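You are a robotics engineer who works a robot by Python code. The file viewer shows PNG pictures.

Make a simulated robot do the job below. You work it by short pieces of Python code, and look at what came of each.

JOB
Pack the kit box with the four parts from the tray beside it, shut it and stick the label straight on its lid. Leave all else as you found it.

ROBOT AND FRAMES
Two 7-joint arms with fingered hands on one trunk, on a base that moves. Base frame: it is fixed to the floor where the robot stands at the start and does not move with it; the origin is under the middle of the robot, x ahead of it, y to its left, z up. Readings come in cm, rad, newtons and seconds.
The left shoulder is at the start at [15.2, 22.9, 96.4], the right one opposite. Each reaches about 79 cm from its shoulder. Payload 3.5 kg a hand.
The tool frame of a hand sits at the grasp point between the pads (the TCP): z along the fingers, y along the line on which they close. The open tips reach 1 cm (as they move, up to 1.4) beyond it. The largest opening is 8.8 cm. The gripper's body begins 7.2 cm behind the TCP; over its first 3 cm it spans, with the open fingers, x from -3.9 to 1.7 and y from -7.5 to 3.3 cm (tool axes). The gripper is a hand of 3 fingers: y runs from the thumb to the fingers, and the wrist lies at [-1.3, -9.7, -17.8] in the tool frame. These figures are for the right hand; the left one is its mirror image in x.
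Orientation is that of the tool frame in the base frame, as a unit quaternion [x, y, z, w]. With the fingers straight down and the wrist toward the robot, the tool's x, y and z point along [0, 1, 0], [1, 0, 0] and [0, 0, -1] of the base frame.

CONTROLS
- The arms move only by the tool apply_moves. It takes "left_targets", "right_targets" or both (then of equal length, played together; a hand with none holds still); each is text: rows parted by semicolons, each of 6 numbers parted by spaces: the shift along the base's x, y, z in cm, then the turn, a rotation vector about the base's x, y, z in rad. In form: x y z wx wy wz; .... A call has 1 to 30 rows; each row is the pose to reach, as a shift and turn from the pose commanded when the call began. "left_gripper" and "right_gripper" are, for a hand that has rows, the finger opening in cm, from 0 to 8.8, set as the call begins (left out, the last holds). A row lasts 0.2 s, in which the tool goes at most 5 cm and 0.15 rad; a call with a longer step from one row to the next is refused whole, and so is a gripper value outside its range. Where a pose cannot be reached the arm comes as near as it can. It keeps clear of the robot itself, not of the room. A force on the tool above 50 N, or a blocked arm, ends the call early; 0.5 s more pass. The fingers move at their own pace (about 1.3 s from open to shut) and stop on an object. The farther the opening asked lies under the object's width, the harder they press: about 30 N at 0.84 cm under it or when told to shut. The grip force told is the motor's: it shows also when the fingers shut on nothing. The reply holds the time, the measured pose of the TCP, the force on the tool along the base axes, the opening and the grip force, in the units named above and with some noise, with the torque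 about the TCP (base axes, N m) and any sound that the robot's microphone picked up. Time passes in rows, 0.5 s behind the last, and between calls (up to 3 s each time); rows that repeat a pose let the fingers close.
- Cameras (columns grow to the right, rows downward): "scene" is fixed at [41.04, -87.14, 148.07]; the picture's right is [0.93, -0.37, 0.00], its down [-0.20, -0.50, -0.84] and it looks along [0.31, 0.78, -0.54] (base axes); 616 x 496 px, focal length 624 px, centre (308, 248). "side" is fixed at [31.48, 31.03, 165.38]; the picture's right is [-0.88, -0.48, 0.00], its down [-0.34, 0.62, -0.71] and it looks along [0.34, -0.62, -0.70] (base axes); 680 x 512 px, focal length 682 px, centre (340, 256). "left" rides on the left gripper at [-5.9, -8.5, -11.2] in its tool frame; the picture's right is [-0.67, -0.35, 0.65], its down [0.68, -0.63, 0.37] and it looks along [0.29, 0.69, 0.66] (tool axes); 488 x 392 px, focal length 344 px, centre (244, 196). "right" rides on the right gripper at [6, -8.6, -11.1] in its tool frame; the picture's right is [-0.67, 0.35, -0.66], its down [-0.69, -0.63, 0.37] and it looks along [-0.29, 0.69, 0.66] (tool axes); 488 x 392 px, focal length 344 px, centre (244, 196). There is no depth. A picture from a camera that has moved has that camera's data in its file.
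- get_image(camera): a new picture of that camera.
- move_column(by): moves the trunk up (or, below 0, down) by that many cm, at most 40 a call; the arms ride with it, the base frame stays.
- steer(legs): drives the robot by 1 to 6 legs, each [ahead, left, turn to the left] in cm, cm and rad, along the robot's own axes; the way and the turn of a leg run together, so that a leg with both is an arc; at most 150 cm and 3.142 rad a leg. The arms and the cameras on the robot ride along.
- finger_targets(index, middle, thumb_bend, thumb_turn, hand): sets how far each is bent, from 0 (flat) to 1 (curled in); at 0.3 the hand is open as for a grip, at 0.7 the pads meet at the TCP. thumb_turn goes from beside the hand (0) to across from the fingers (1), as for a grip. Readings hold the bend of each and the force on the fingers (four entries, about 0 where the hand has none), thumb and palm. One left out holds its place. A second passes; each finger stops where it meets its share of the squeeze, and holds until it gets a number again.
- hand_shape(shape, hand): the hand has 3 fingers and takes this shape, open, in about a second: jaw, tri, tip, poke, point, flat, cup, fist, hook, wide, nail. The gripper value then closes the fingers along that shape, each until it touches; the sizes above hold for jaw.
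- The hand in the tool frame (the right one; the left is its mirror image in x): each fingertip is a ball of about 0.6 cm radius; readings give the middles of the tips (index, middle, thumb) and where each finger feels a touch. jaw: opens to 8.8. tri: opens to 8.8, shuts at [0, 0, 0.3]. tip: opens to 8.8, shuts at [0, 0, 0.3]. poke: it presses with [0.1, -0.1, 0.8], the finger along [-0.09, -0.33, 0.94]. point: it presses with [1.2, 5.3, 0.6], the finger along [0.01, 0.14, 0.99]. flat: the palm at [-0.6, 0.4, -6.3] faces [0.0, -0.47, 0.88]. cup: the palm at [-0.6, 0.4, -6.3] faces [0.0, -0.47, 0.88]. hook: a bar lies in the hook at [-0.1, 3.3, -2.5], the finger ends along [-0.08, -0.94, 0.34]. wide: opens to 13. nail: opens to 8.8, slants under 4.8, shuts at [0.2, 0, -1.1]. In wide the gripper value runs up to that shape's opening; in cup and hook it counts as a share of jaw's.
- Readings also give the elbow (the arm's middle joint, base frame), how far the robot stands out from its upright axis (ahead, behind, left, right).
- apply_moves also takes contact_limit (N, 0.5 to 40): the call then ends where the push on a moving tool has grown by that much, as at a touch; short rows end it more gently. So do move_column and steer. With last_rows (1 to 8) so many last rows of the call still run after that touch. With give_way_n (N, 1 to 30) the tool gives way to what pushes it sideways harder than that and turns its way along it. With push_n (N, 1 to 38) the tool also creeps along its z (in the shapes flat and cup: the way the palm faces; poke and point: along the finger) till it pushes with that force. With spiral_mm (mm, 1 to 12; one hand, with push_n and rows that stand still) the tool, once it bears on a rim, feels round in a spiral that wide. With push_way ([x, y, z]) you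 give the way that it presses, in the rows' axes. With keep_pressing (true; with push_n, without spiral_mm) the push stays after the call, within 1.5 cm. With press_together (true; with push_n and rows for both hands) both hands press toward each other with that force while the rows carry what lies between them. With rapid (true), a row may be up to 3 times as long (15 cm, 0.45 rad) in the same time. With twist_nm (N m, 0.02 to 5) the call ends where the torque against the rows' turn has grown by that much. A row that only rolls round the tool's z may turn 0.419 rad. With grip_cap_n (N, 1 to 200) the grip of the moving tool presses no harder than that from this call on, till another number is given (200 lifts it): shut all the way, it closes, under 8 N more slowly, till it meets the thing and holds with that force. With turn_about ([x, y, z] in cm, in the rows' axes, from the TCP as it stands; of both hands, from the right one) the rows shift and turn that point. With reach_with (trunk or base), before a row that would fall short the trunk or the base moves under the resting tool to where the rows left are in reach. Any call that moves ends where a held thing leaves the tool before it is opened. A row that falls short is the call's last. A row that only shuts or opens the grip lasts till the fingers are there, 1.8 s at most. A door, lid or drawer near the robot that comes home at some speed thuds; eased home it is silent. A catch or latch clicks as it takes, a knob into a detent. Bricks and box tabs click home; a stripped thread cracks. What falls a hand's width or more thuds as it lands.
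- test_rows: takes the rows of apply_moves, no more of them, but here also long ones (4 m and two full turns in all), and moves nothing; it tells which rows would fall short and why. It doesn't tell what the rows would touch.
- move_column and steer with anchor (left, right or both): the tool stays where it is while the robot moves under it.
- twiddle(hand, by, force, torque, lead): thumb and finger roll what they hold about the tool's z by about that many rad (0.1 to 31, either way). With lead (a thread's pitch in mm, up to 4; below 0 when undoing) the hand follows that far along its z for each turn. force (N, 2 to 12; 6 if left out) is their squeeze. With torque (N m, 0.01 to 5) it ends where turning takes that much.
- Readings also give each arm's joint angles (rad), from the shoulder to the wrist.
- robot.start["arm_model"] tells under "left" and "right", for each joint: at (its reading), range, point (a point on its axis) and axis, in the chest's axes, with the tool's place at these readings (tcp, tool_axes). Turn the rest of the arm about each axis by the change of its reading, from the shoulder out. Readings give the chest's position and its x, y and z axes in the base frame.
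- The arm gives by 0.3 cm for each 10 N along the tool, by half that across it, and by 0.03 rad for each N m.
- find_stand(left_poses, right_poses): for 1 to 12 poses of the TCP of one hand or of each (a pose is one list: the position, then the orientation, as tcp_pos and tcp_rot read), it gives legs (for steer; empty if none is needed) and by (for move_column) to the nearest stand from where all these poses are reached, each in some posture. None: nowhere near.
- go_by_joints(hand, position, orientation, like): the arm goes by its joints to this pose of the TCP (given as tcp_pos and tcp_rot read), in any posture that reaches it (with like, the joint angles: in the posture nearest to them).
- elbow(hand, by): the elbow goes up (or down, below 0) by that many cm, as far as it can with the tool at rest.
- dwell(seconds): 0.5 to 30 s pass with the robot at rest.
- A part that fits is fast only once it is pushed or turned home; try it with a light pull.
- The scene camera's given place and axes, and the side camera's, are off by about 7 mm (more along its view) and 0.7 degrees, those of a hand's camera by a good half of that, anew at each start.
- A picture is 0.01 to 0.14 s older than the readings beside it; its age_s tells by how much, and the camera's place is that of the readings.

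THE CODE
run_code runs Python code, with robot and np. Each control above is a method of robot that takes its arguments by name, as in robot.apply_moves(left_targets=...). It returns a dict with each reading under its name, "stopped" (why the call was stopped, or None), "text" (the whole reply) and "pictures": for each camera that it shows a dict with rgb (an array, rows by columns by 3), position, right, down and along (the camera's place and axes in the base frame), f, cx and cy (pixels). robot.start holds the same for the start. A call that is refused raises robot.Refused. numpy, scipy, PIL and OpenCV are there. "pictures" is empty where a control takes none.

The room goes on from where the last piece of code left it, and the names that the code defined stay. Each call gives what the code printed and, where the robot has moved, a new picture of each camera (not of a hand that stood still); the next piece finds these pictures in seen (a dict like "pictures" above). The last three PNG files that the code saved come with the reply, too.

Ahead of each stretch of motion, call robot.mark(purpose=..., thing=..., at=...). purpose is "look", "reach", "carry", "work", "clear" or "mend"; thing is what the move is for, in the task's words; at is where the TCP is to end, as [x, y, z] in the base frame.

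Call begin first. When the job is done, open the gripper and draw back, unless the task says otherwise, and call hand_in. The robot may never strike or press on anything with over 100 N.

Request:
begin()

```text
The code runs in /workdir/runs/start0.
time_s: 0.0
left_tcp_pos: [48.25, 6.35, 108.48]
left_tcp_rot: [0.707, 0.707, 0.001, 0.0]
left_force: [0.8, -0.2, 0.0]
left_wrist_torque: [-0.03, 0.01, -0.03]
left_finger_gap: 8.77
left_grasp_force: 0.1
left_shape: jaw
left_bend: [0.3, 0.3, 0.3, 0.97]
left_finger forces: [0.1, 0.1, 0.0, 0.0, 0.1, 0.0]
left_fingertips: [[-0.43, 4.9, 0.17], [0.96, 4.98, 0.29], [0.04, -4.99, 0.12]]
left_joint angles: [2.876, 1.086, -1.499, 1.812, 2.498, -1.99, 1.981]
left_elbow: [32.05, 34.5, 118.81]
right_tcp_pos: [34.93, -38.51, 104.58]
right_tcp_rot: [0.707, 0.707, 0.0, -0.001]
right_force: [0.0, -0.1, 0.9]
right_wrist_torque: [-0.03, 0.0, 0.02]
right_finger_gap: 8.75
right_grasp_force: 0.2
right_shape: jaw
right_bend: [0.3, 0.3, 0.3, 0.97]
right_finger forces: [0.0, 0.0, 0.0, 0.0, 0.0, 0.0]
right_fingertips: [[0.44, 4.95, 0.16], [-0.88, 4.99, 0.25], [-0.03, -4.98, 0.09]]
right_joint angles: [1.798, 2.567, -0.627, 2.128, 2.791, -1.749, 0.876]
right_elbow: [1.8, -46.84, 107.25]
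trunk travel left (down, up): [-5.0, 40.5]
robot x, y, heading: [-0.18, -0.36, -0.002]
stands out: [54.7, 24.7, 40.2, 54.5]
chest position: [9.86, -0.08, 94.66]
chest axes: [[0.9085, 0.0004, -0.4179], [0.0, 1.0, 0.001], [0.4179, -0.0009, 0.9085]]
at 0 s; pictures: scene, right, left, side
```

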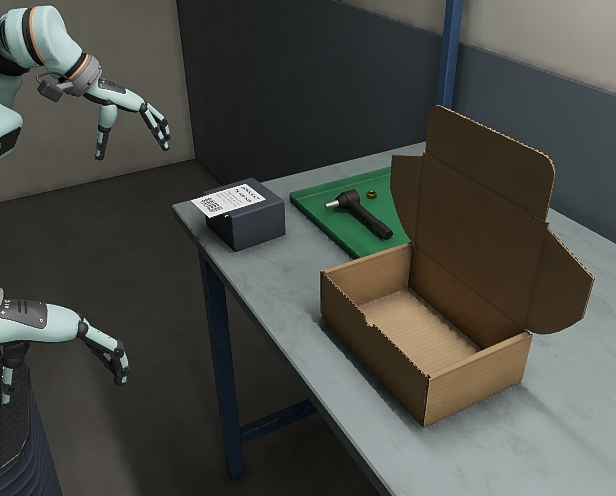

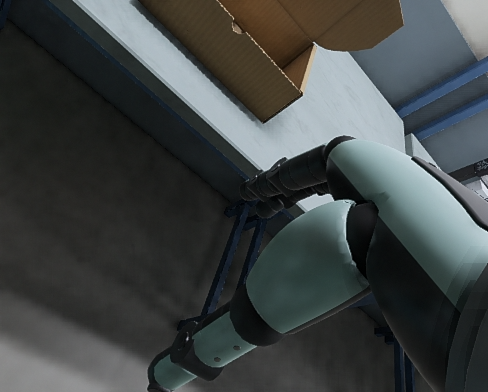

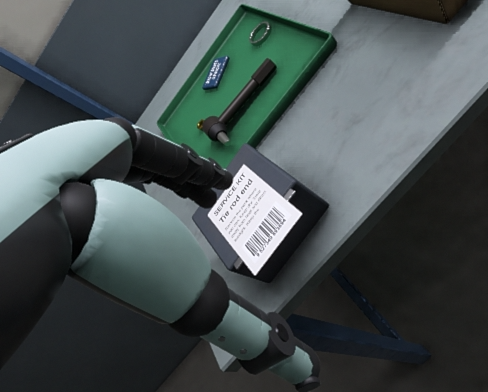

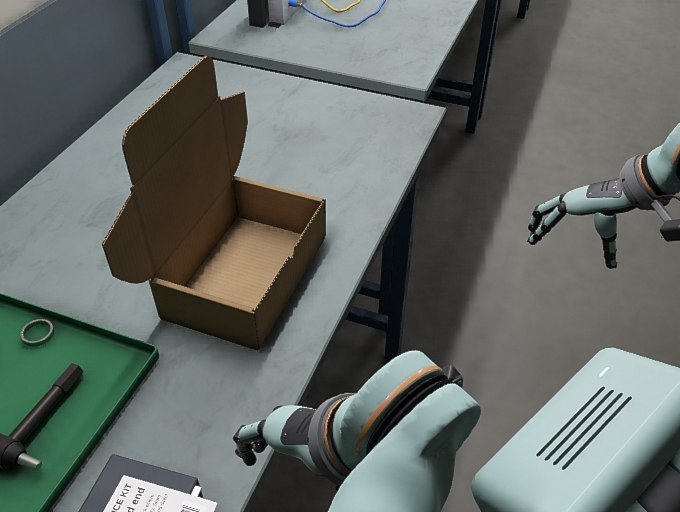

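```python
import numpy as np, cv2
from PIL import Image
print(robot.start.keys())
print(robot.start['arm_model'])
P = robot.start['pictures']
for k,v in P.items():
    print(k, {kk:(vv if kk!='rgb' else vv.shape) for kk,vv in v.items()})
def crop(pic, x0,y0,x1,y1, s, name, grid=True):
    im = pic['rgb'] if isinstance(pic,dict) else pic
    c = np.ascontiguousarray(im[y0:y1,x0:x1])
    c = cv2.resize(c,None,fx=s,fy=s,interpolation=cv2.INTER_CUBIC)
    if grid:
        st = 10 if s>=5 else 20
        for x in range((x0//st+1)*st,x1,st):
            X=int((x-x0+0.5)*s); cv2.line(c,(X,0),(X,8),(255,255,0),1); cv2.putText(c,str(x),(X-12,20),cv2.FONT_HERSHEY_SIMPLEX,0.35,(255,255,0),1)
        for y in range((y0//st+1)*st,y1,st):
            Y=int((y-y0+0.5)*s); cv2.line(c,(0,Y),(8,Y),(255,255,0),1); cv2.putText(c,str(y),(10,Y+4),cv2.FONT_HERSHEY_SIMPLEX,0.35,(255,255,0),1)
    Image.fromarray(c).save(name)
crop(P['scene'],300,90,616,440,3,'a.png')
crop(P['side'],80,40,360,360,3,'b.png')
crop(P['left'],140,0,360,300,4,'c.png')
```

```text
dict_keys(['stopped', 'text', 'time_s', 'left_tcp_pos', 'left_tcp_rot', 'left_force', 'left_wrist_torque', 'left_finger_gap', 'left_grasp_force', 'left_shape', 'left_bend', 'left_finger forces', 'left_fingertips', 'left_joint angles', 'left_elbow', 'right_tcp_pos', 'right_tcp_rot', 'right_force', 'right_wrist_torque', 'right_finger_gap', 'right_grasp_force', 'right_shape', 'right_bend', 'right_finger forces', 'right_fingertips', 'right_joint angles', 'right_elbow', 'trunk travel left (down, up)', 'robot x, y, heading', 'stands out', 'chest position', 'chest axes', 'pictures', 'arm_model'])
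{'left': {'at': [2.877, 1.08542, -1.49959, 1.81218, 2.49739, -1.98985, 1.9806], 'range': [[-1.15192, 2.96706], [-0.40143, 2.56563], [-2.56563, 2.56563], [0.03491, 2.51327], [-2.86234, 2.86234], [-2.86234, 2.86234], [-3.00197, 3.00197]], 'point': [[3.62, 17.39, -0.01], [4.13, 22.98, 3.73], [5.78, 27.26, 11.51], [9.94, 34.72, 31.0], [11.14, 26.59, 35.94], [12.44, 7.77, 40.64], [17.29, 7.77, 38.04]], 'axis': [[0.0007, -0.9556, -0.2947], [-0.9662, -0.0767, 0.2463], [-0.1819, -0.4745, -0.8613], [0.9767, 0.014, -0.214], [-0.0668, 0.9681, -0.2416], [-0.8157, 0.3444, -0.4649], [-0.8819, 0.0001, 0.4715]], 'slides': [False, False, False, False, False, False, False], 'tcp': [28.7, 6.5, 28.58], 'tool_axes': [[-0.0003, 1.0, -0.0009], [0.9073, 0.0007, 0.4205], [0.4205, -0.0007, -0.9073]]}, 'right': {'at': [1.79699, 2.56808, -0.6264, 2.12703, 2.79096, -1.74899, 0.87546], 'range': [[-1.15192, 2.96706], [-0.40143, 2.56563], [-2.56563, 2.56563], [0.03491, 2.51327], [-2.86234, 2.86234], [-2.86234, 2.86234], [-3.00197, 3.00197]], 'point': [[3.61, -17.21, 0.02], [5.54, -23.23, 2.37], [-0.12, -30.23, 3.15], [-12.59, -46.83, 7.77], [-8.76, -45.88, 16.52], [1.84, -39.51, 31.52], [6.69, -39.52, 28.93]], 'axis': [[-0.0015, -0.9551, 0.2964], [0.2276, -0.2889, -0.9299], [-0.6264, -0.7746, 0.0873], [-0.7374, 0.6252, 0.2556], [0.5452, 0.3276, 0.7716], [0.7538, -0.5553, 0.3513], [0.8822, -0.0012, -0.4709]], 'slides': [False, False, False, False, False, False, False], 'tcp': [18.12, -38.27, 19.47], 'tool_axes': [[0.001, 1.0, -0.0005], [0.907, -0.0007, 0.4211], [0.4211, -0.0009, -0.907]]}}
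scene {'position': array([ 41.04, -87.14, 148.07]), 'right': array([ 0.9309, -0.3653,  0.    ]), 'down': array([-0.1969, -0.5017, -0.8424]), 'along': array([ 0.3077,  0.7841, -0.5389]), 'f': 624.3, 'cx': 308.0, 'cy': 248.0, 'age_s': 0.035, 'rgb': (496, 616, 3)}
right {'position': array([ 26.36, -32.31, 115.84]), 'right': array([ 0.3469, -0.6715,  0.6548]), 'down': array([-0.6302, -0.6839, -0.3675]), 'along': array([ 0.6946, -0.2852, -0.6604]), 'f': 344.1, 'cx': 244.0, 'cy': 196.0, 'age_s': 0.029, 'rgb': (392, 488, 3)}
left {'position': array([ 39.75,   0.35, 119.68]), 'right': array([-0.3482, -0.6692, -0.6565]), 'down': array([-0.6295,  0.6858, -0.3652]), 'along': array([ 0.6946,  0.2862, -0.66  ]), 'f': 344.1, 'cx': 244.0, 'cy': 196.0, 'age_s': 0.047, 'rgb': (392, 488, 3)}
side {'position': array([ 31.48,  31.03, 165.38]), 'right': array([-0.8797, -0.4755,  0.    ]), 'down': array([-0.3351,  0.6199, -0.7095]), 'along': array([ 0.3374, -0.6241, -0.7047]), 'f': 681.9, 'cx': 340.0, 'cy': 256.0, 'age_s': 0.041, 'rgb': (512, 680, 3)}
at 0 s; pictures: a.png, b.png, c.png
```

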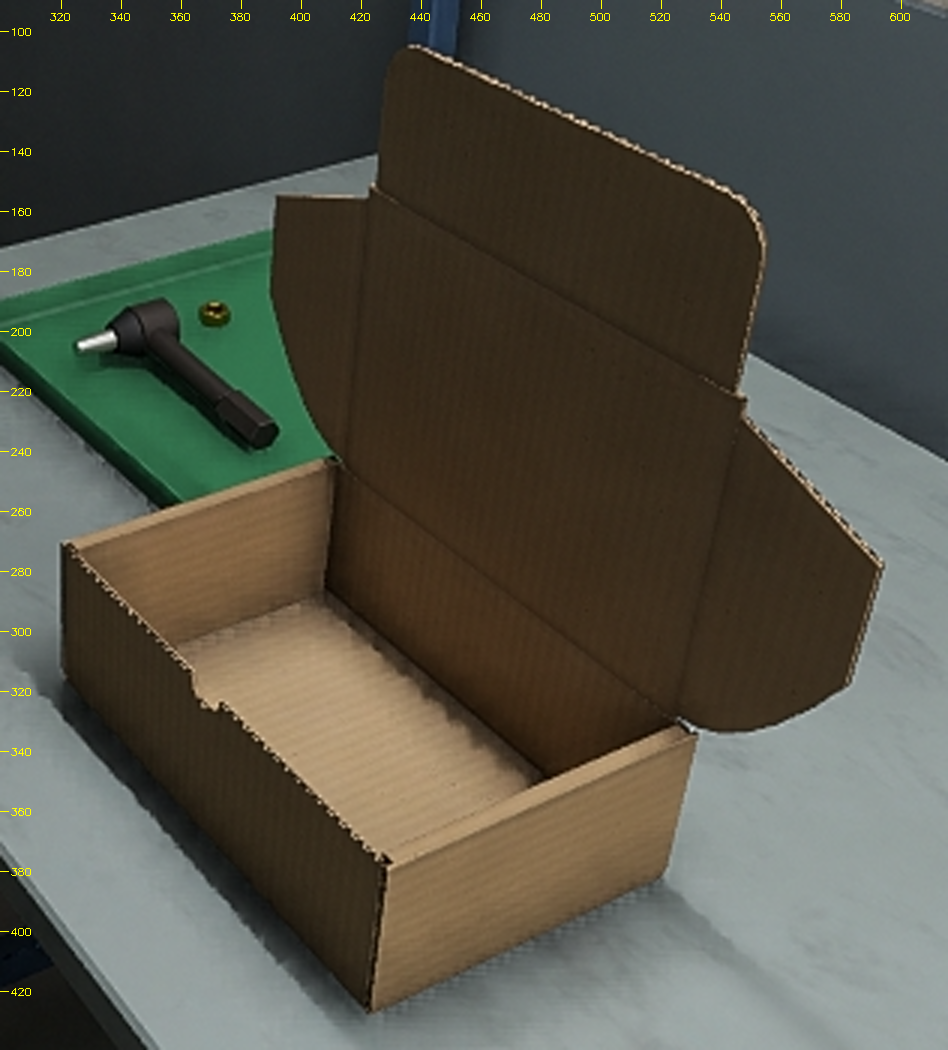

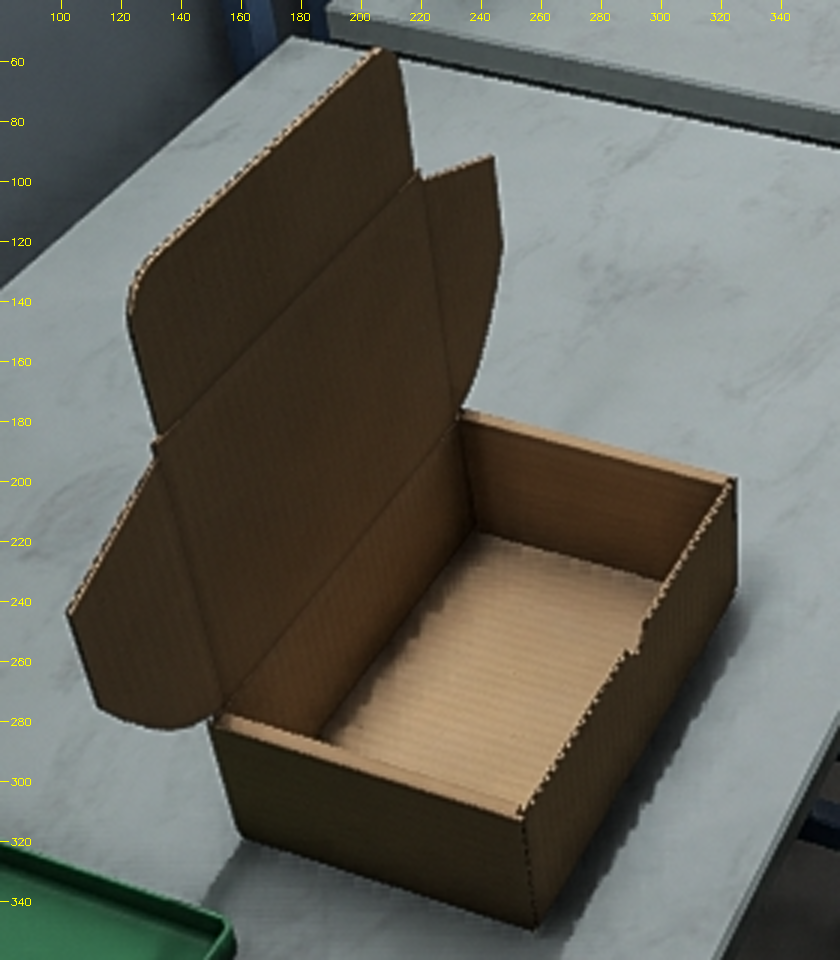

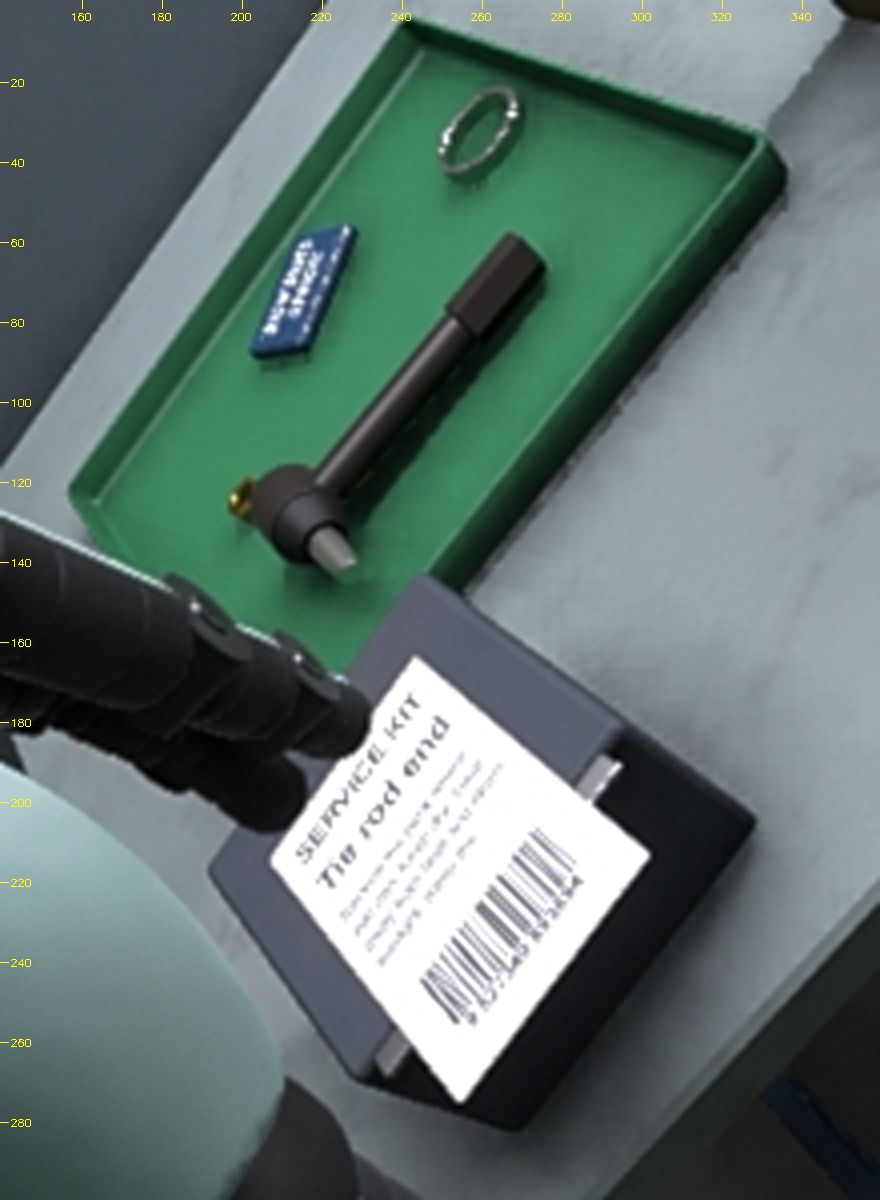

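```python
np.set_printoptions(precision=2,suppress=True,linewidth=160)
def ray(c,u,v):
    d = np.array(c['along'])+ (u-c['cx'])/c['f']*np.array(c['right'])+(v-c['cy'])/c['f']*np.array(c['down'])
    return np.array(c['position'],float), d/np.linalg.norm(d)
def tri(*obs):
    A=np.zeros((3,3));b=np.zeros(3);rs=[]
    for c,u,v in obs:
        o,d=ray(c,u,v);M=np.eye(3)-np.outer(d,d);A+=M;b+=M@o;rs.append((o,M))
    p=np.linalg.solve(A,b)
    return p,[round(float(np.linalg.norm(M@(p-o))),2) for o,M in rs]
def onz(c,u,v,z):
    o,d=ray(c,u,v);return o+d*(z-o[2])/d[2]
def proj(c,p):
    q=np.array(p,float)-c['position'];z=q@c['along']
    return np.stack([c['cx']+c['f']*(q@c['right'])/z,c['cy']+c['f']*(q@c['down'])/z],-1)
S,D,L,R=P['scene'],P['side'],P['left'],P['right']
pts={'FLt':((320.5,271),(254,312)),'FRt':((428,377),(325,199.5)),'BLt':((411,243),(151,280)),'BRt':((531.5,335),(233.5,176)),
'FLb':((321,316),(259,349)),'FRb':((424,427),(326,236)),'lidL':((423.5,152),(131,187)),'lidR':((548,223),(219,97)),'flapL':((392,155),(102,244)),'flapR':((594,278),(244,92)),
'flapL2':((390,186),(112,275)),'flapR2':((583,318),(247,121))}
for k,(a,b) in pts.items():
    print(k,*tri((S,*a),(D,*b)))
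crop(S,160,150,420,290,4,'a.png')
crop(D,0,280,280,512,4,'b.png')
crop(R,120,0,420,160,3,'c.png')
```

```text
FLt [ 70.6  -16.47  94.86] [0.2, 0.2]
FRt [ 73.88 -41.77  94.87] [0.37, 0.37]
BLt [ 86.93 -14.59  94.84] [0.31, 0.31]
BRt [ 90.36 -39.96  94.77] [0.37, 0.37]
FLb [ 70.73 -16.63  86.39] [0.18, 0.18]
FRb [ 74.07 -42.11  86.49] [0.39, 0.39]
lidL [ 86.86 -15.61 111.01] [0.23, 0.23]
lidR [ 89.94 -38.64 110.84] [0.44, 0.44]
flapL [ 85.98  -8.19 107.64] [0.18, 0.18]
flapR [ 90.92 -46.03 107.52] [0.52, 0.52]
flapL2 [ 86.05  -8.14 102.17] [0.22, 0.22]
flapR2 [ 91.03 -46.11 101.92] [0.47, 0.47]
at 0 s; pictures: a.png, b.png, c.png
```

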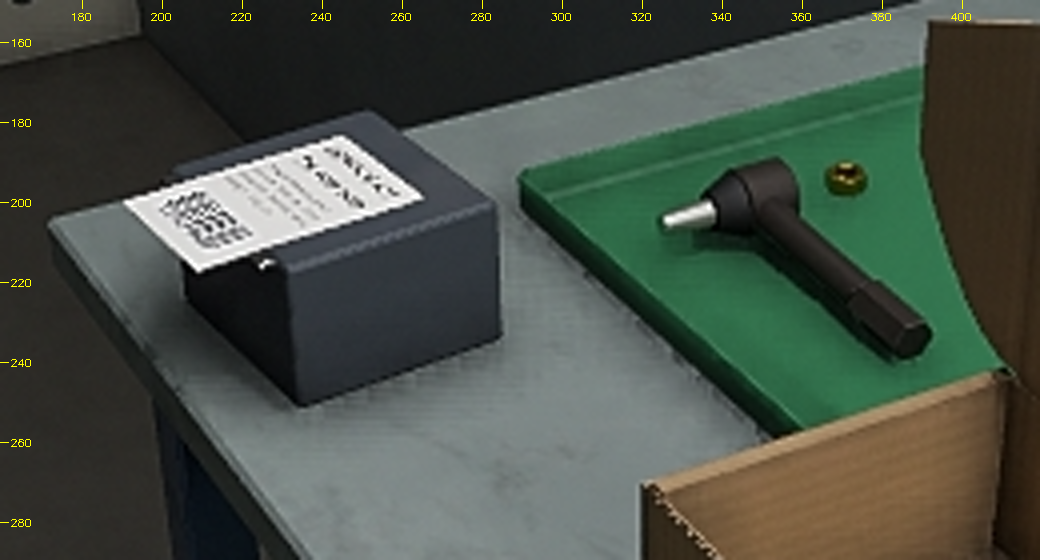

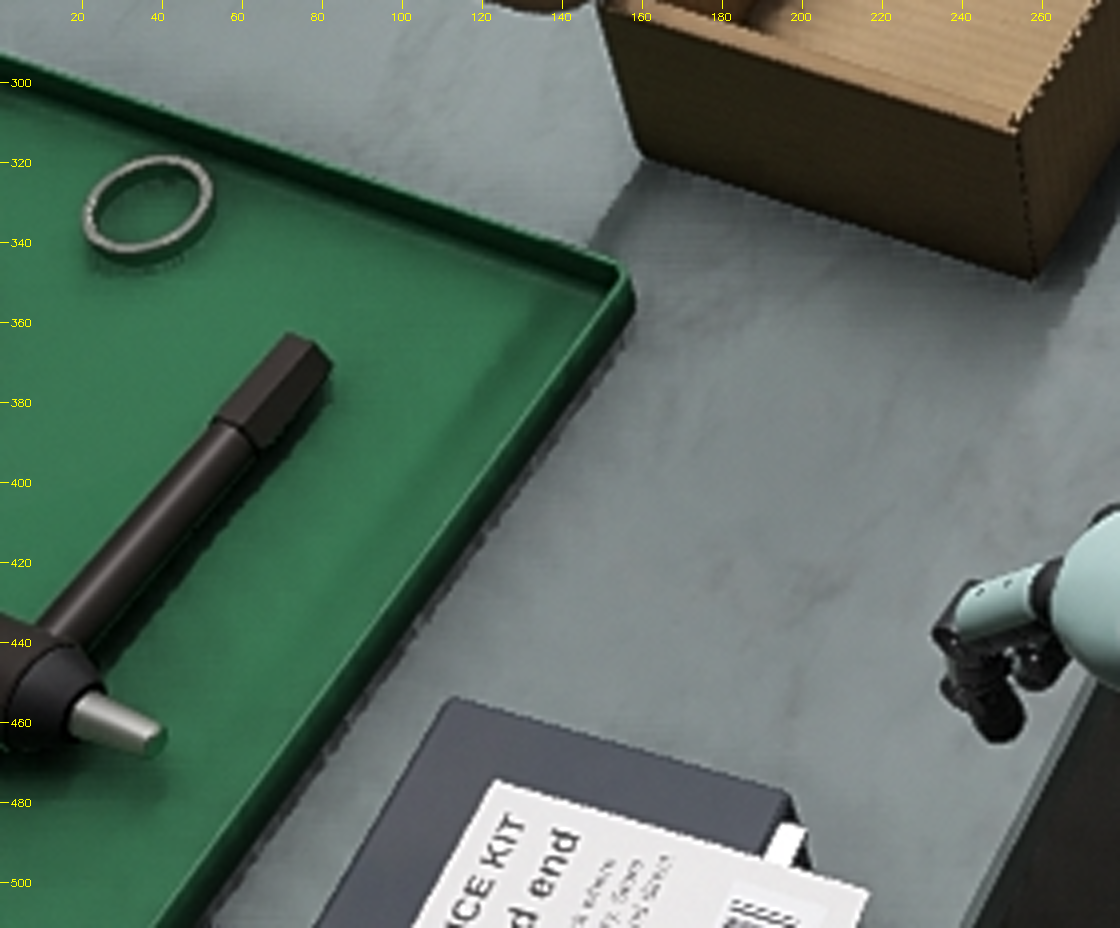

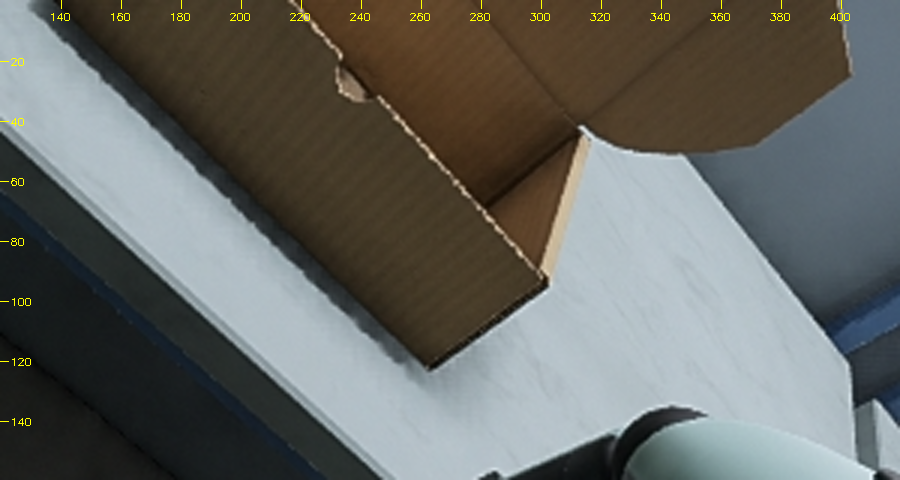

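```python
from scipy.spatial.transform import Rotation as Rot
def tips(r,h):
    Rm=Rot.from_quat(r[h+'_tcp_rot']).as_matrix()
    return np.array(r[h+'_tcp_pos'])+np.array(r[h+'_fingertips'])@Rm.T
st=robot.start
def mark_img(c,pts,col=(255,0,0)):
    return [proj(c,p) for p in pts]
def crop2(pic,x0,y0,x1,y1,s,pts=(),lines=(),gain=1.0,gamma=1.0):
    im=pic['rgb']; x0=max(0,x0);y0=max(0,y0);x1=min(x1,im.shape[1]);y1=min(y1,im.shape[0])
    c=cv2.resize(np.ascontiguousarray(im[y0:y1,x0:x1]),None,fx=s,fy=s,interpolation=cv2.INTER_CUBIC)
    if gain!=1 or gamma!=1: c=np.clip(255*gain*(c/255.)**gamma,0,255).astype(np.uint8)
    stp = 10 if s>=4 else 20
    for x in range((x0//stp+1)*stp,x1,stp):
        X=int((x-x0+0.5)*s); cv2.line(c,(X,0),(X,8),(255,255,0),1); cv2.putText(c,str(x),(X-12,20),cv2.FONT_HERSHEY_SIMPLEX,0.35,(255,255,0),1)
    for y in range((y0//stp+1)*stp,y1,stp):
        Y=int((y-y0+0.5)*s); cv2.line(c,(0,Y),(8,Y),(255,255,0),1); cv2.putText(c,str(y),(10,Y+4),cv2.FONT_HERSHEY_SIMPLEX,0.35,(255,255,0),1)
    f=lambda p:(lambda u:(int(round((u[0]-x0+0.5)*s)),int(round((u[1]-y0+0.5)*s))))(proj(pic,p))
    for p in pts: cv2.drawMarker(c,f(p),(255,0,0),cv2.MARKER_CROSS,9,1)
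    for ln in lines:
        for a,b in zip(ln[:-1],ln[1:]): cv2.line(c,f(a),f(b),(0,255,255),1,cv2.LINE_AA)
    return c
def save(name,*ims):
    H=max(i.shape[0] for i in ims)
    Image.fromarray(np.hstack([np.pad(i,((0,H-i.shape[0]),(0,4),(0,0))) for i in ims])).save(name)
T=np.vstack([tips(st,'left'),tips(st,'right')]);print(T)
save('a.png',crop2(S,85,115,185,175,6,T,gamma=0.6),crop2(S,0,350,140,420,5,T,gamma=0.6))
save('b.png',crop2(D,515,210,630,280,6,T,gamma=0.6),crop2(D,220,420,290,480,6,T,gamma=0.6))
save('c.png',crop2(L,170,140,260,220,5,T,gamma=0.6),crop2(L,270,330,350,392,5,T,gamma=0.6),crop2(R,225,160,305,230,5,T,gamma=0.6))
print(proj(S,T),proj(D,T),proj(L,T[:3]),proj(R,T[3:]))
```

```text
[[ 53.15   5.92 108.32]
 [ 53.23   7.31 108.2 ]
 [ 43.26   6.39 108.35]
 [ 39.88 -38.07 104.41]
 [ 39.92 -39.39 104.32]
 [ 29.95 -38.54 104.5 ]]
[[163.43 148.84]
 [162.42 146.16]
 [ 97.99 157.04]
 [115.53 373.44]
 [117.78 382.98]
 [  6.7  403.68]] [[263.13 446.55]
 [254.21 458.9 ]
 [355.5  499.25]
 [535.3  237.64]
 [537.84 232.01]
 [613.59 260.63]] [[226.55 187.3 ]
 [211.03 204.73]
 [308.19 375.38]] [[263.92 188.93]
 [278.61 205.57]
 [185.52 376.42]]
at 0 s; pictures: a.png, b.png, c.png
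```

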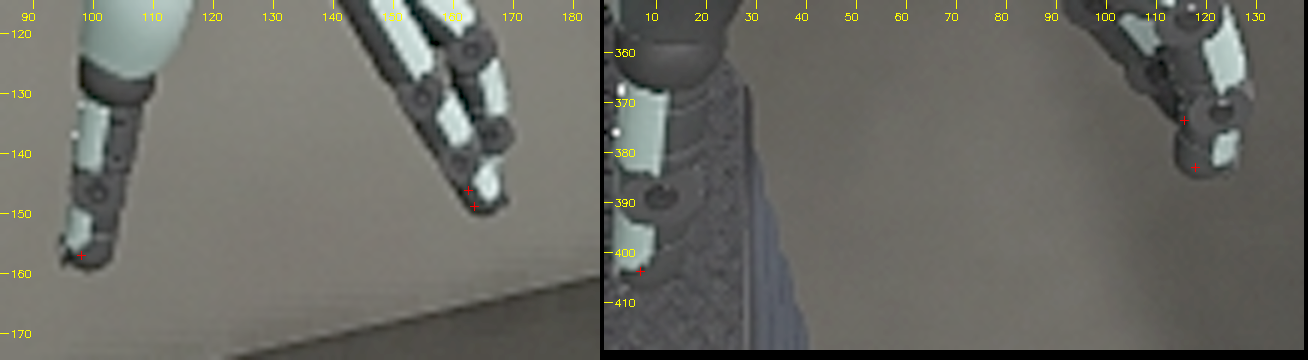

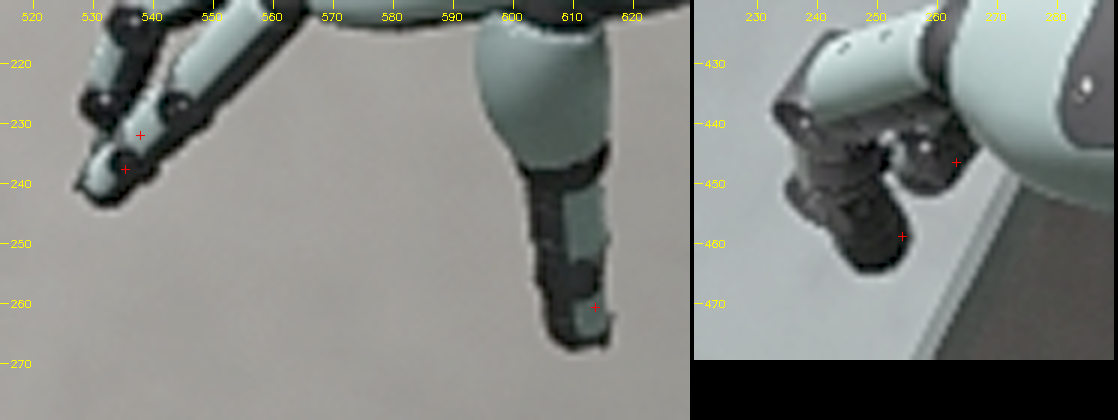

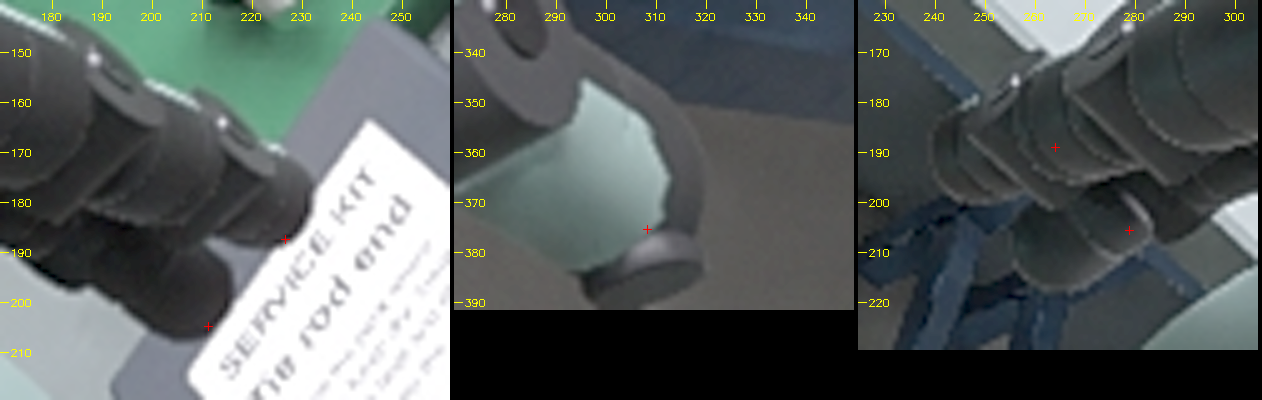

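```python
from scipy.optimize import least_squares
CN=['scene','side','left','right']
corr={k:np.zeros(6) for k in CN}
def cc(pic,name,x=None):
    x=corr[name] if x is None else x
    M=np.array([pic['right'],pic['down'],pic['along']],float).T
    U,_,Vt=np.linalg.svd(M);M=U@Vt
    M2=M@Rot.from_rotvec(x[:3]).as_matrix()
    o=dict(pic);o['position']=np.array(pic['position'])+M@x[3:];o['right'],o['down'],o['along']=M2.T
    return o
# observations: (point, cam name, pic, u, v, sigma). pixel centres assumed at +0.5
OBS=[];KNOWN={}
def ob(n,cam,pic,u,v,s=1.0): OBS.append((n,cam,pic,u,v,s))
for k,(a,b) in pts.items(): ob(k,'scene',S,*a);ob(k,'side',D,*b)
for n,uv in {'FRt':(302,94),'FRb':(263,123),'BRt':(315.5,44),'flapR':(403.5,24),'flapR2':(372,48)}.items(): ob(n,'right',R,*uv)
for n,uv in {'lbBL':(245.5,183.3),'lbBR':(265.5,199),'lbFR':(209.5,217),'lbFL':(190.5,199.3),'dBRt':(283.5,200),'dFRb':(235,251),'stud':(326.5,205),'nut':(371,193),'hexend':(387,234.5)}.items(): ob(n,'scene',S,*uv,1 if n[:2]=='lb' else 1.5)
for n,uv in {'lbBL':(207.3,214),'lbBR':(243.5,163.5),'lbFR':(302,213),'lbFL':(254.7,275),'dBRt':(245,143),'dFRb':(328.5,204.5),'stud':(226,141.5),'nut':(201,123.5),'ring':(259.7,32.3),'trFR':(331,32)}.items(): ob(n,'left',L,*uv,1 if n[:2]=='lb' else 1.5)
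for n,uv in {'lbBR':(123.3,474.3),'lbFR':(217,501.7),'dBRt':(113,453.5),'stud':(38.5,464.5),'ring':(36.5,330.5),'trFR':(155.5,345)}.items(): ob(n,'side',D,*uv,1 if n[:2]=='lb' else 1.5)
OBS=[o for o in OBS if o[0]!='hexend']
for i,n in enumerate(['li0','lm0','lt0','ri0','rm0','rt0']): KNOWN[n]=T[i]
for n,uv in {'li0':(165,146.5),'lt0':(99.5,155.5),'rm0':(119,379.5),'rt0':(7.5,399)}.items(): ob(n,'scene',S,*uv,1.5)
for n,uv in {'ri0':(532.5,239.5),'rt0':(610.5,263),'li0':(258.5,446),'lm0':(249.5,458.5)}.items(): ob(n,'side',D,*uv,1.5)
for n,uv in {'li0':(222.5,179),'lm0':(205,196.5)}.items(): ob(n,'left',L,*uv,2.5)
for n,uv in {'ri0':(250,190.5),'rm0':(267.5,207)}.items(): ob(n,'right',R,*uv,2.5)
CONS=[]
def lev(*ns,s=0.08):
    for a in ns[1:]: CONS.append(lambda X,a=a,b=ns[0]:(X[a][2]-X[b][2])/s)
lev('FLt','FRt','BLt','BRt');lev('FLb','FRb','dFRb');lev('lbBL','lbBR');lev('lbFL','lbFR')
def BA(verbose=True):
    names=sorted({o[0] for o in OBS if o[0] not in KNOWN})
    X0=[tri(*[(cc(o[2],o[1]),o[3],o[4]) for o in OBS if o[0]==n])[0] for n in names]
    x0=np.concatenate([corr[k] for k in CN]+X0)
    def unpack(x):
        C={k:x[6*i:6*i+6] for i,k in enumerate(CN)}
        X=dict(KNOWN);X.update({n:x[24+3*i:27+3*i] for i,n in enumerate(names)});return C,X
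    def res(x):
        C,X=unpack(x);r=[];cache={}
        for n,cam,pic,u,v,s in OBS:
            if id(pic) not in cache: cache[id(pic)]=cc(pic,cam,C[cam])
            r+=list((proj(cache[id(pic)],X[n])-[u+0.5,v+0.5])/s)
        for k in CN:
            f=1 if k in('scene','side') else 0.6
            r+=list(C[k][:3]/(0.009*f))+list(C[k][3:]/(np.array([0.5,0.5,0.9])*f))
        r+=[c(X) for c in CONS]
        return np.array(r)
    s=least_squares(res,x0,loss='soft_l1',f_scale=1.5)
    C,X=unpack(s.x);corr.update(C)
    if verbose:
        r=res(s.x)
        for k in CN: print(k,np.degrees(C[k][:3]),C[k][3:])
        for i,o in enumerate(OBS):
            e=r[2*i:2*i+2]*o[5]
            if np.linalg.norm(e)>1.8: print('  res',o[0],o[1],e)
        for n in names: print(n,X[n])
    return X
X=BA()
```

```text
scene [ 0.13 -0.38  0.48] [0.25 0.71 0.21]
side [ 0.3  -0.05 -0.21] [ 0.35  0.26 -0.09]
left [-0.14  0.01 -0.05] [0.2  0.34 0.14]
right [ 0.24  0.21 -0.12] [ 0.54 -0.07 -0.25]
  res ri0 right [2.12 0.69]
BLt [ 86.57 -14.92  94.58]
BRt [ 89.98 -40.22  94.6 ]
FLb [ 70.31 -17.    86.3 ]
FLt [ 70.28 -16.86  94.61]
FRb [ 73.68 -42.46  86.32]
FRt [ 73.53 -42.25  94.63]
dBRt [73.24  8.2  93.42]
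dFRb [62.99  6.04 86.3 ]
flapL [ 85.81  -8.5  107.22]
flapL2 [ 85.82  -8.45 101.77]
flapR [ 90.65 -46.44 107.23]
flapR2 [ 90.67 -46.52 101.63]
lbBL [68.75 17.07 93.66]
lbBR [70.33  9.67 93.66]
lbFL [57.57 14.74 93.59]
lbFR [59.18  7.25 93.58]
lidL [ 86.71 -15.95 110.59]
lidR [ 89.72 -39.04 110.48]
nut [94.61 14.9  87.44]
ring [100.77  -3.8   86.77]
stud [83.31 12.07 88.41]
trFR [82.79 -9.44 88.04]
at 0 s; pictures: none, as the robot has not moved
```

```python
def ortho(c,x0,x1,y0,y1,z,ppc=30,gamma=1.0,grid=1):
    # up = +x, left = +y
    xs=x1-(np.arange(int((x1-x0)*ppc))+0.5)/ppc; ys=y1-(np.arange(int((y1-y0)*ppc))+0.5)/ppc
    G=np.stack(np.broadcast_arrays(xs[:,None],ys[None,:],z),-1)
    uv=(proj(c,G)-0.5).astype(np.float32)
    im=cv2.remap(c['rgb'],uv[...,0],uv[...,1],cv2.INTER_CUBIC)
    if gamma!=1: im=(255*(im/255.)**gamma).astype(np.uint8)
    im=np.ascontiguousarray(im)
    for x in np.arange(np.ceil(x0),x1,grid):
        Y=int((x1-x)*ppc);cv2.line(im,(0,Y),(8,Y),(255,255,0),1);cv2.putText(im,'%g'%x,(10,Y+4),0,0.35,(255,255,0),1)
        for y in np.arange(np.ceil(y0),y1,grid): cv2.circle(im,(int((y1-y)*ppc),Y),1,(255,80,80),-1)
    for y in np.arange(np.ceil(y0),y1,grid):
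        Xp=int((y1-y)*ppc);cv2.line(im,(Xp,0),(Xp,8),(255,255,0),1);cv2.putText(im,'%g'%y,(Xp-8,20),0,0.35,(255,255,0),1)
    return im
Sc,Dc,Lc,Rc=cc(S,'scene'),cc(D,'side'),cc(L,'left'),cc(R,'right')
save('a.png',ortho(Lc,78,110,-12,25,87.0,28,grid=2))
save('b.png',ortho(Dc,78,110,-12,25,87.0,28,grid=2))
save('c.png',ortho(Sc,78,110,-12,25,87.0,28,grid=2))
```

```text
at 0 s; pictures: a.png, b.png, c.png
```

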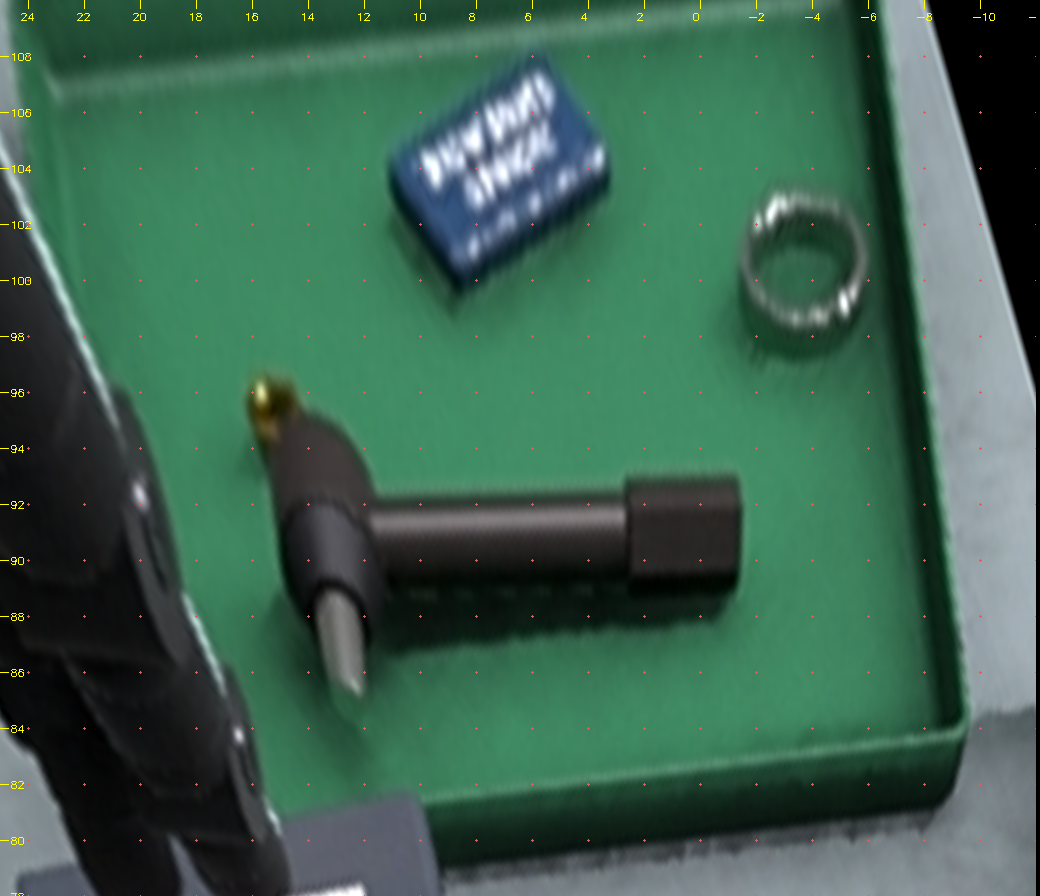

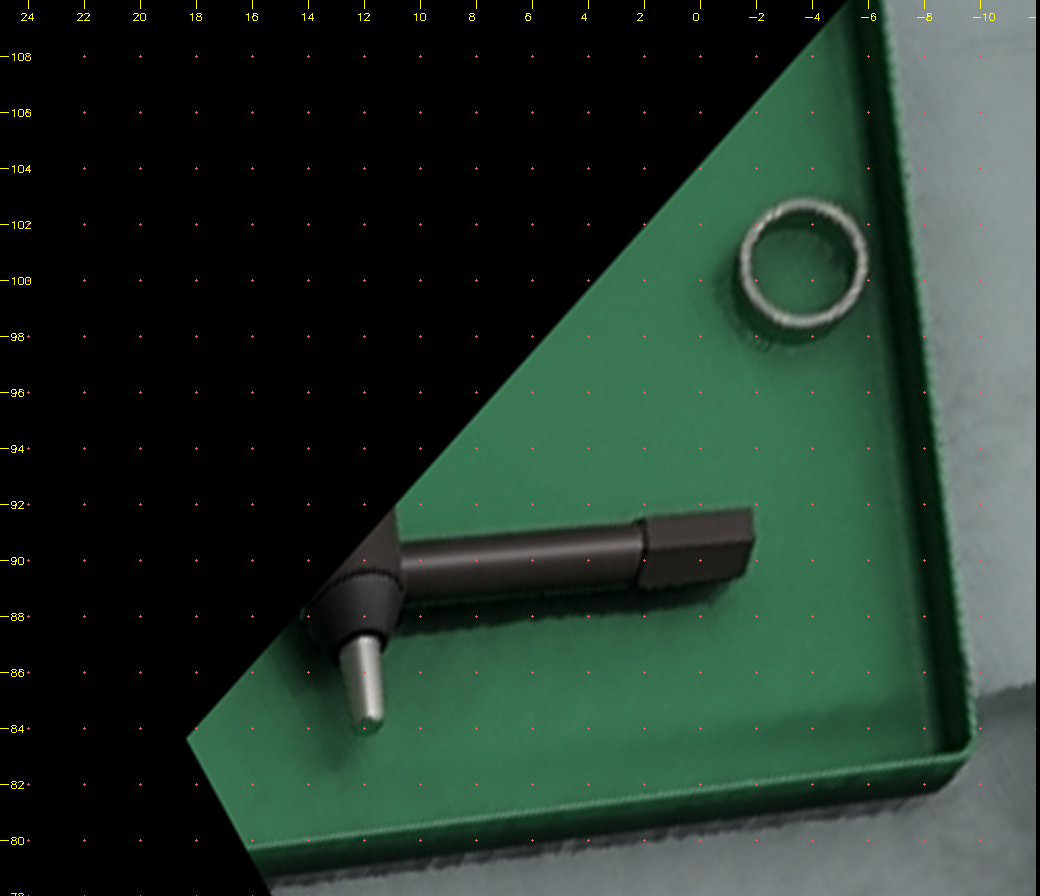

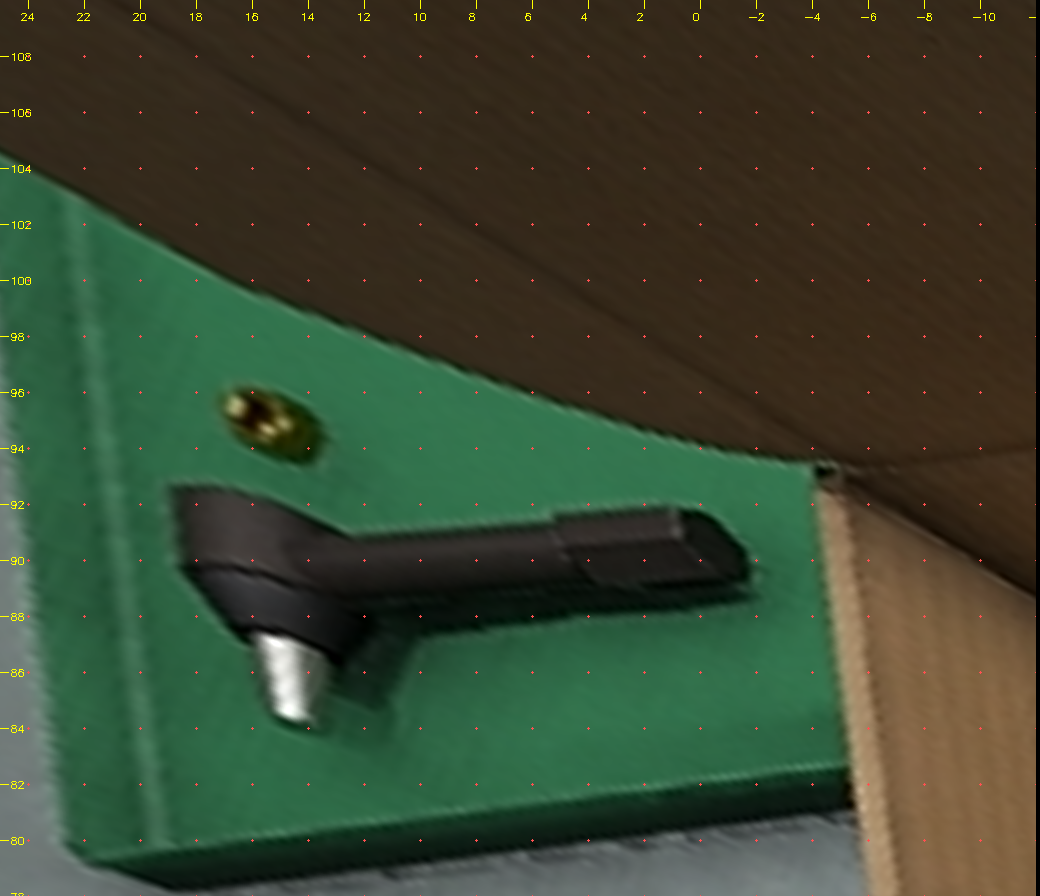

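```python
ZT=86.3
for uv in [(172,205),(280,348),(385,495),(420,143)]: print('scene edge',onz(Sc,*uv,ZT))
for uv in [(445,108),(340,329),(243,505),(177,52)]: print('side edge',onz(Dc,*uv,ZT))
print('leg foot',onz(Sc,237,478,0),onz(Dc,392,358,0))
def qdown(yaw,pitch=0,roll=0):
    # fingers down, wrist to robot, turned by yaw about z; pitch>0 tips the fingers forward
    M0=np.array([[0,1,0],[1,0,0],[0,0,-1]],float).T
    return Rot.from_euler('z',yaw,degrees=True)*Rot.from_euler('y',-pitch,degrees=True)*Rot.from_euler('x',roll,degrees=True)*Rot.from_matrix(M0)
def pose(p,r): return [float(a) for a in list(p)+list(r.as_quat())]
lp=[pose([89.3,7,88.1],qdown(4)),pose([94.8,15.2,87.5],qdown(-45)),pose([100.7,-3.7,87.5],qdown(0)),pose([103.7,7.1,87.5],qdown(35)),pose([80,-28,88.5],qdown(7)),pose([80,-28,103],qdown(7))]
r=robot.find_stand(left_poses=lp);print(r if not isinstance(r,dict) else r.get('text',r))
import inspect
print([m for m in dir(robot) if not m.startswith('_')])
```

```text
scene edge [55.7  28.03 86.3 ]
scene edge [ 61.88 -21.57  86.3 ]
scene edge [ 64.73 -49.19  86.3 ]
scene edge [118.6   36.49  86.3 ]
side edge [ 71.23 -89.56  86.3 ]
side edge [ 61.92 -25.92  86.3 ]
side edge [59.13  3.63 86.3 ]
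side edge [136.28 -81.59  86.3 ]
leg foot [62.25 25.03  0.  ] [ 76.61 -85.86   0.  ]
legs: [[37.5, -15.0, 0.0]]
by: 0.0
['Refused', 'start']
at 0 s; pictures: scene, side
```

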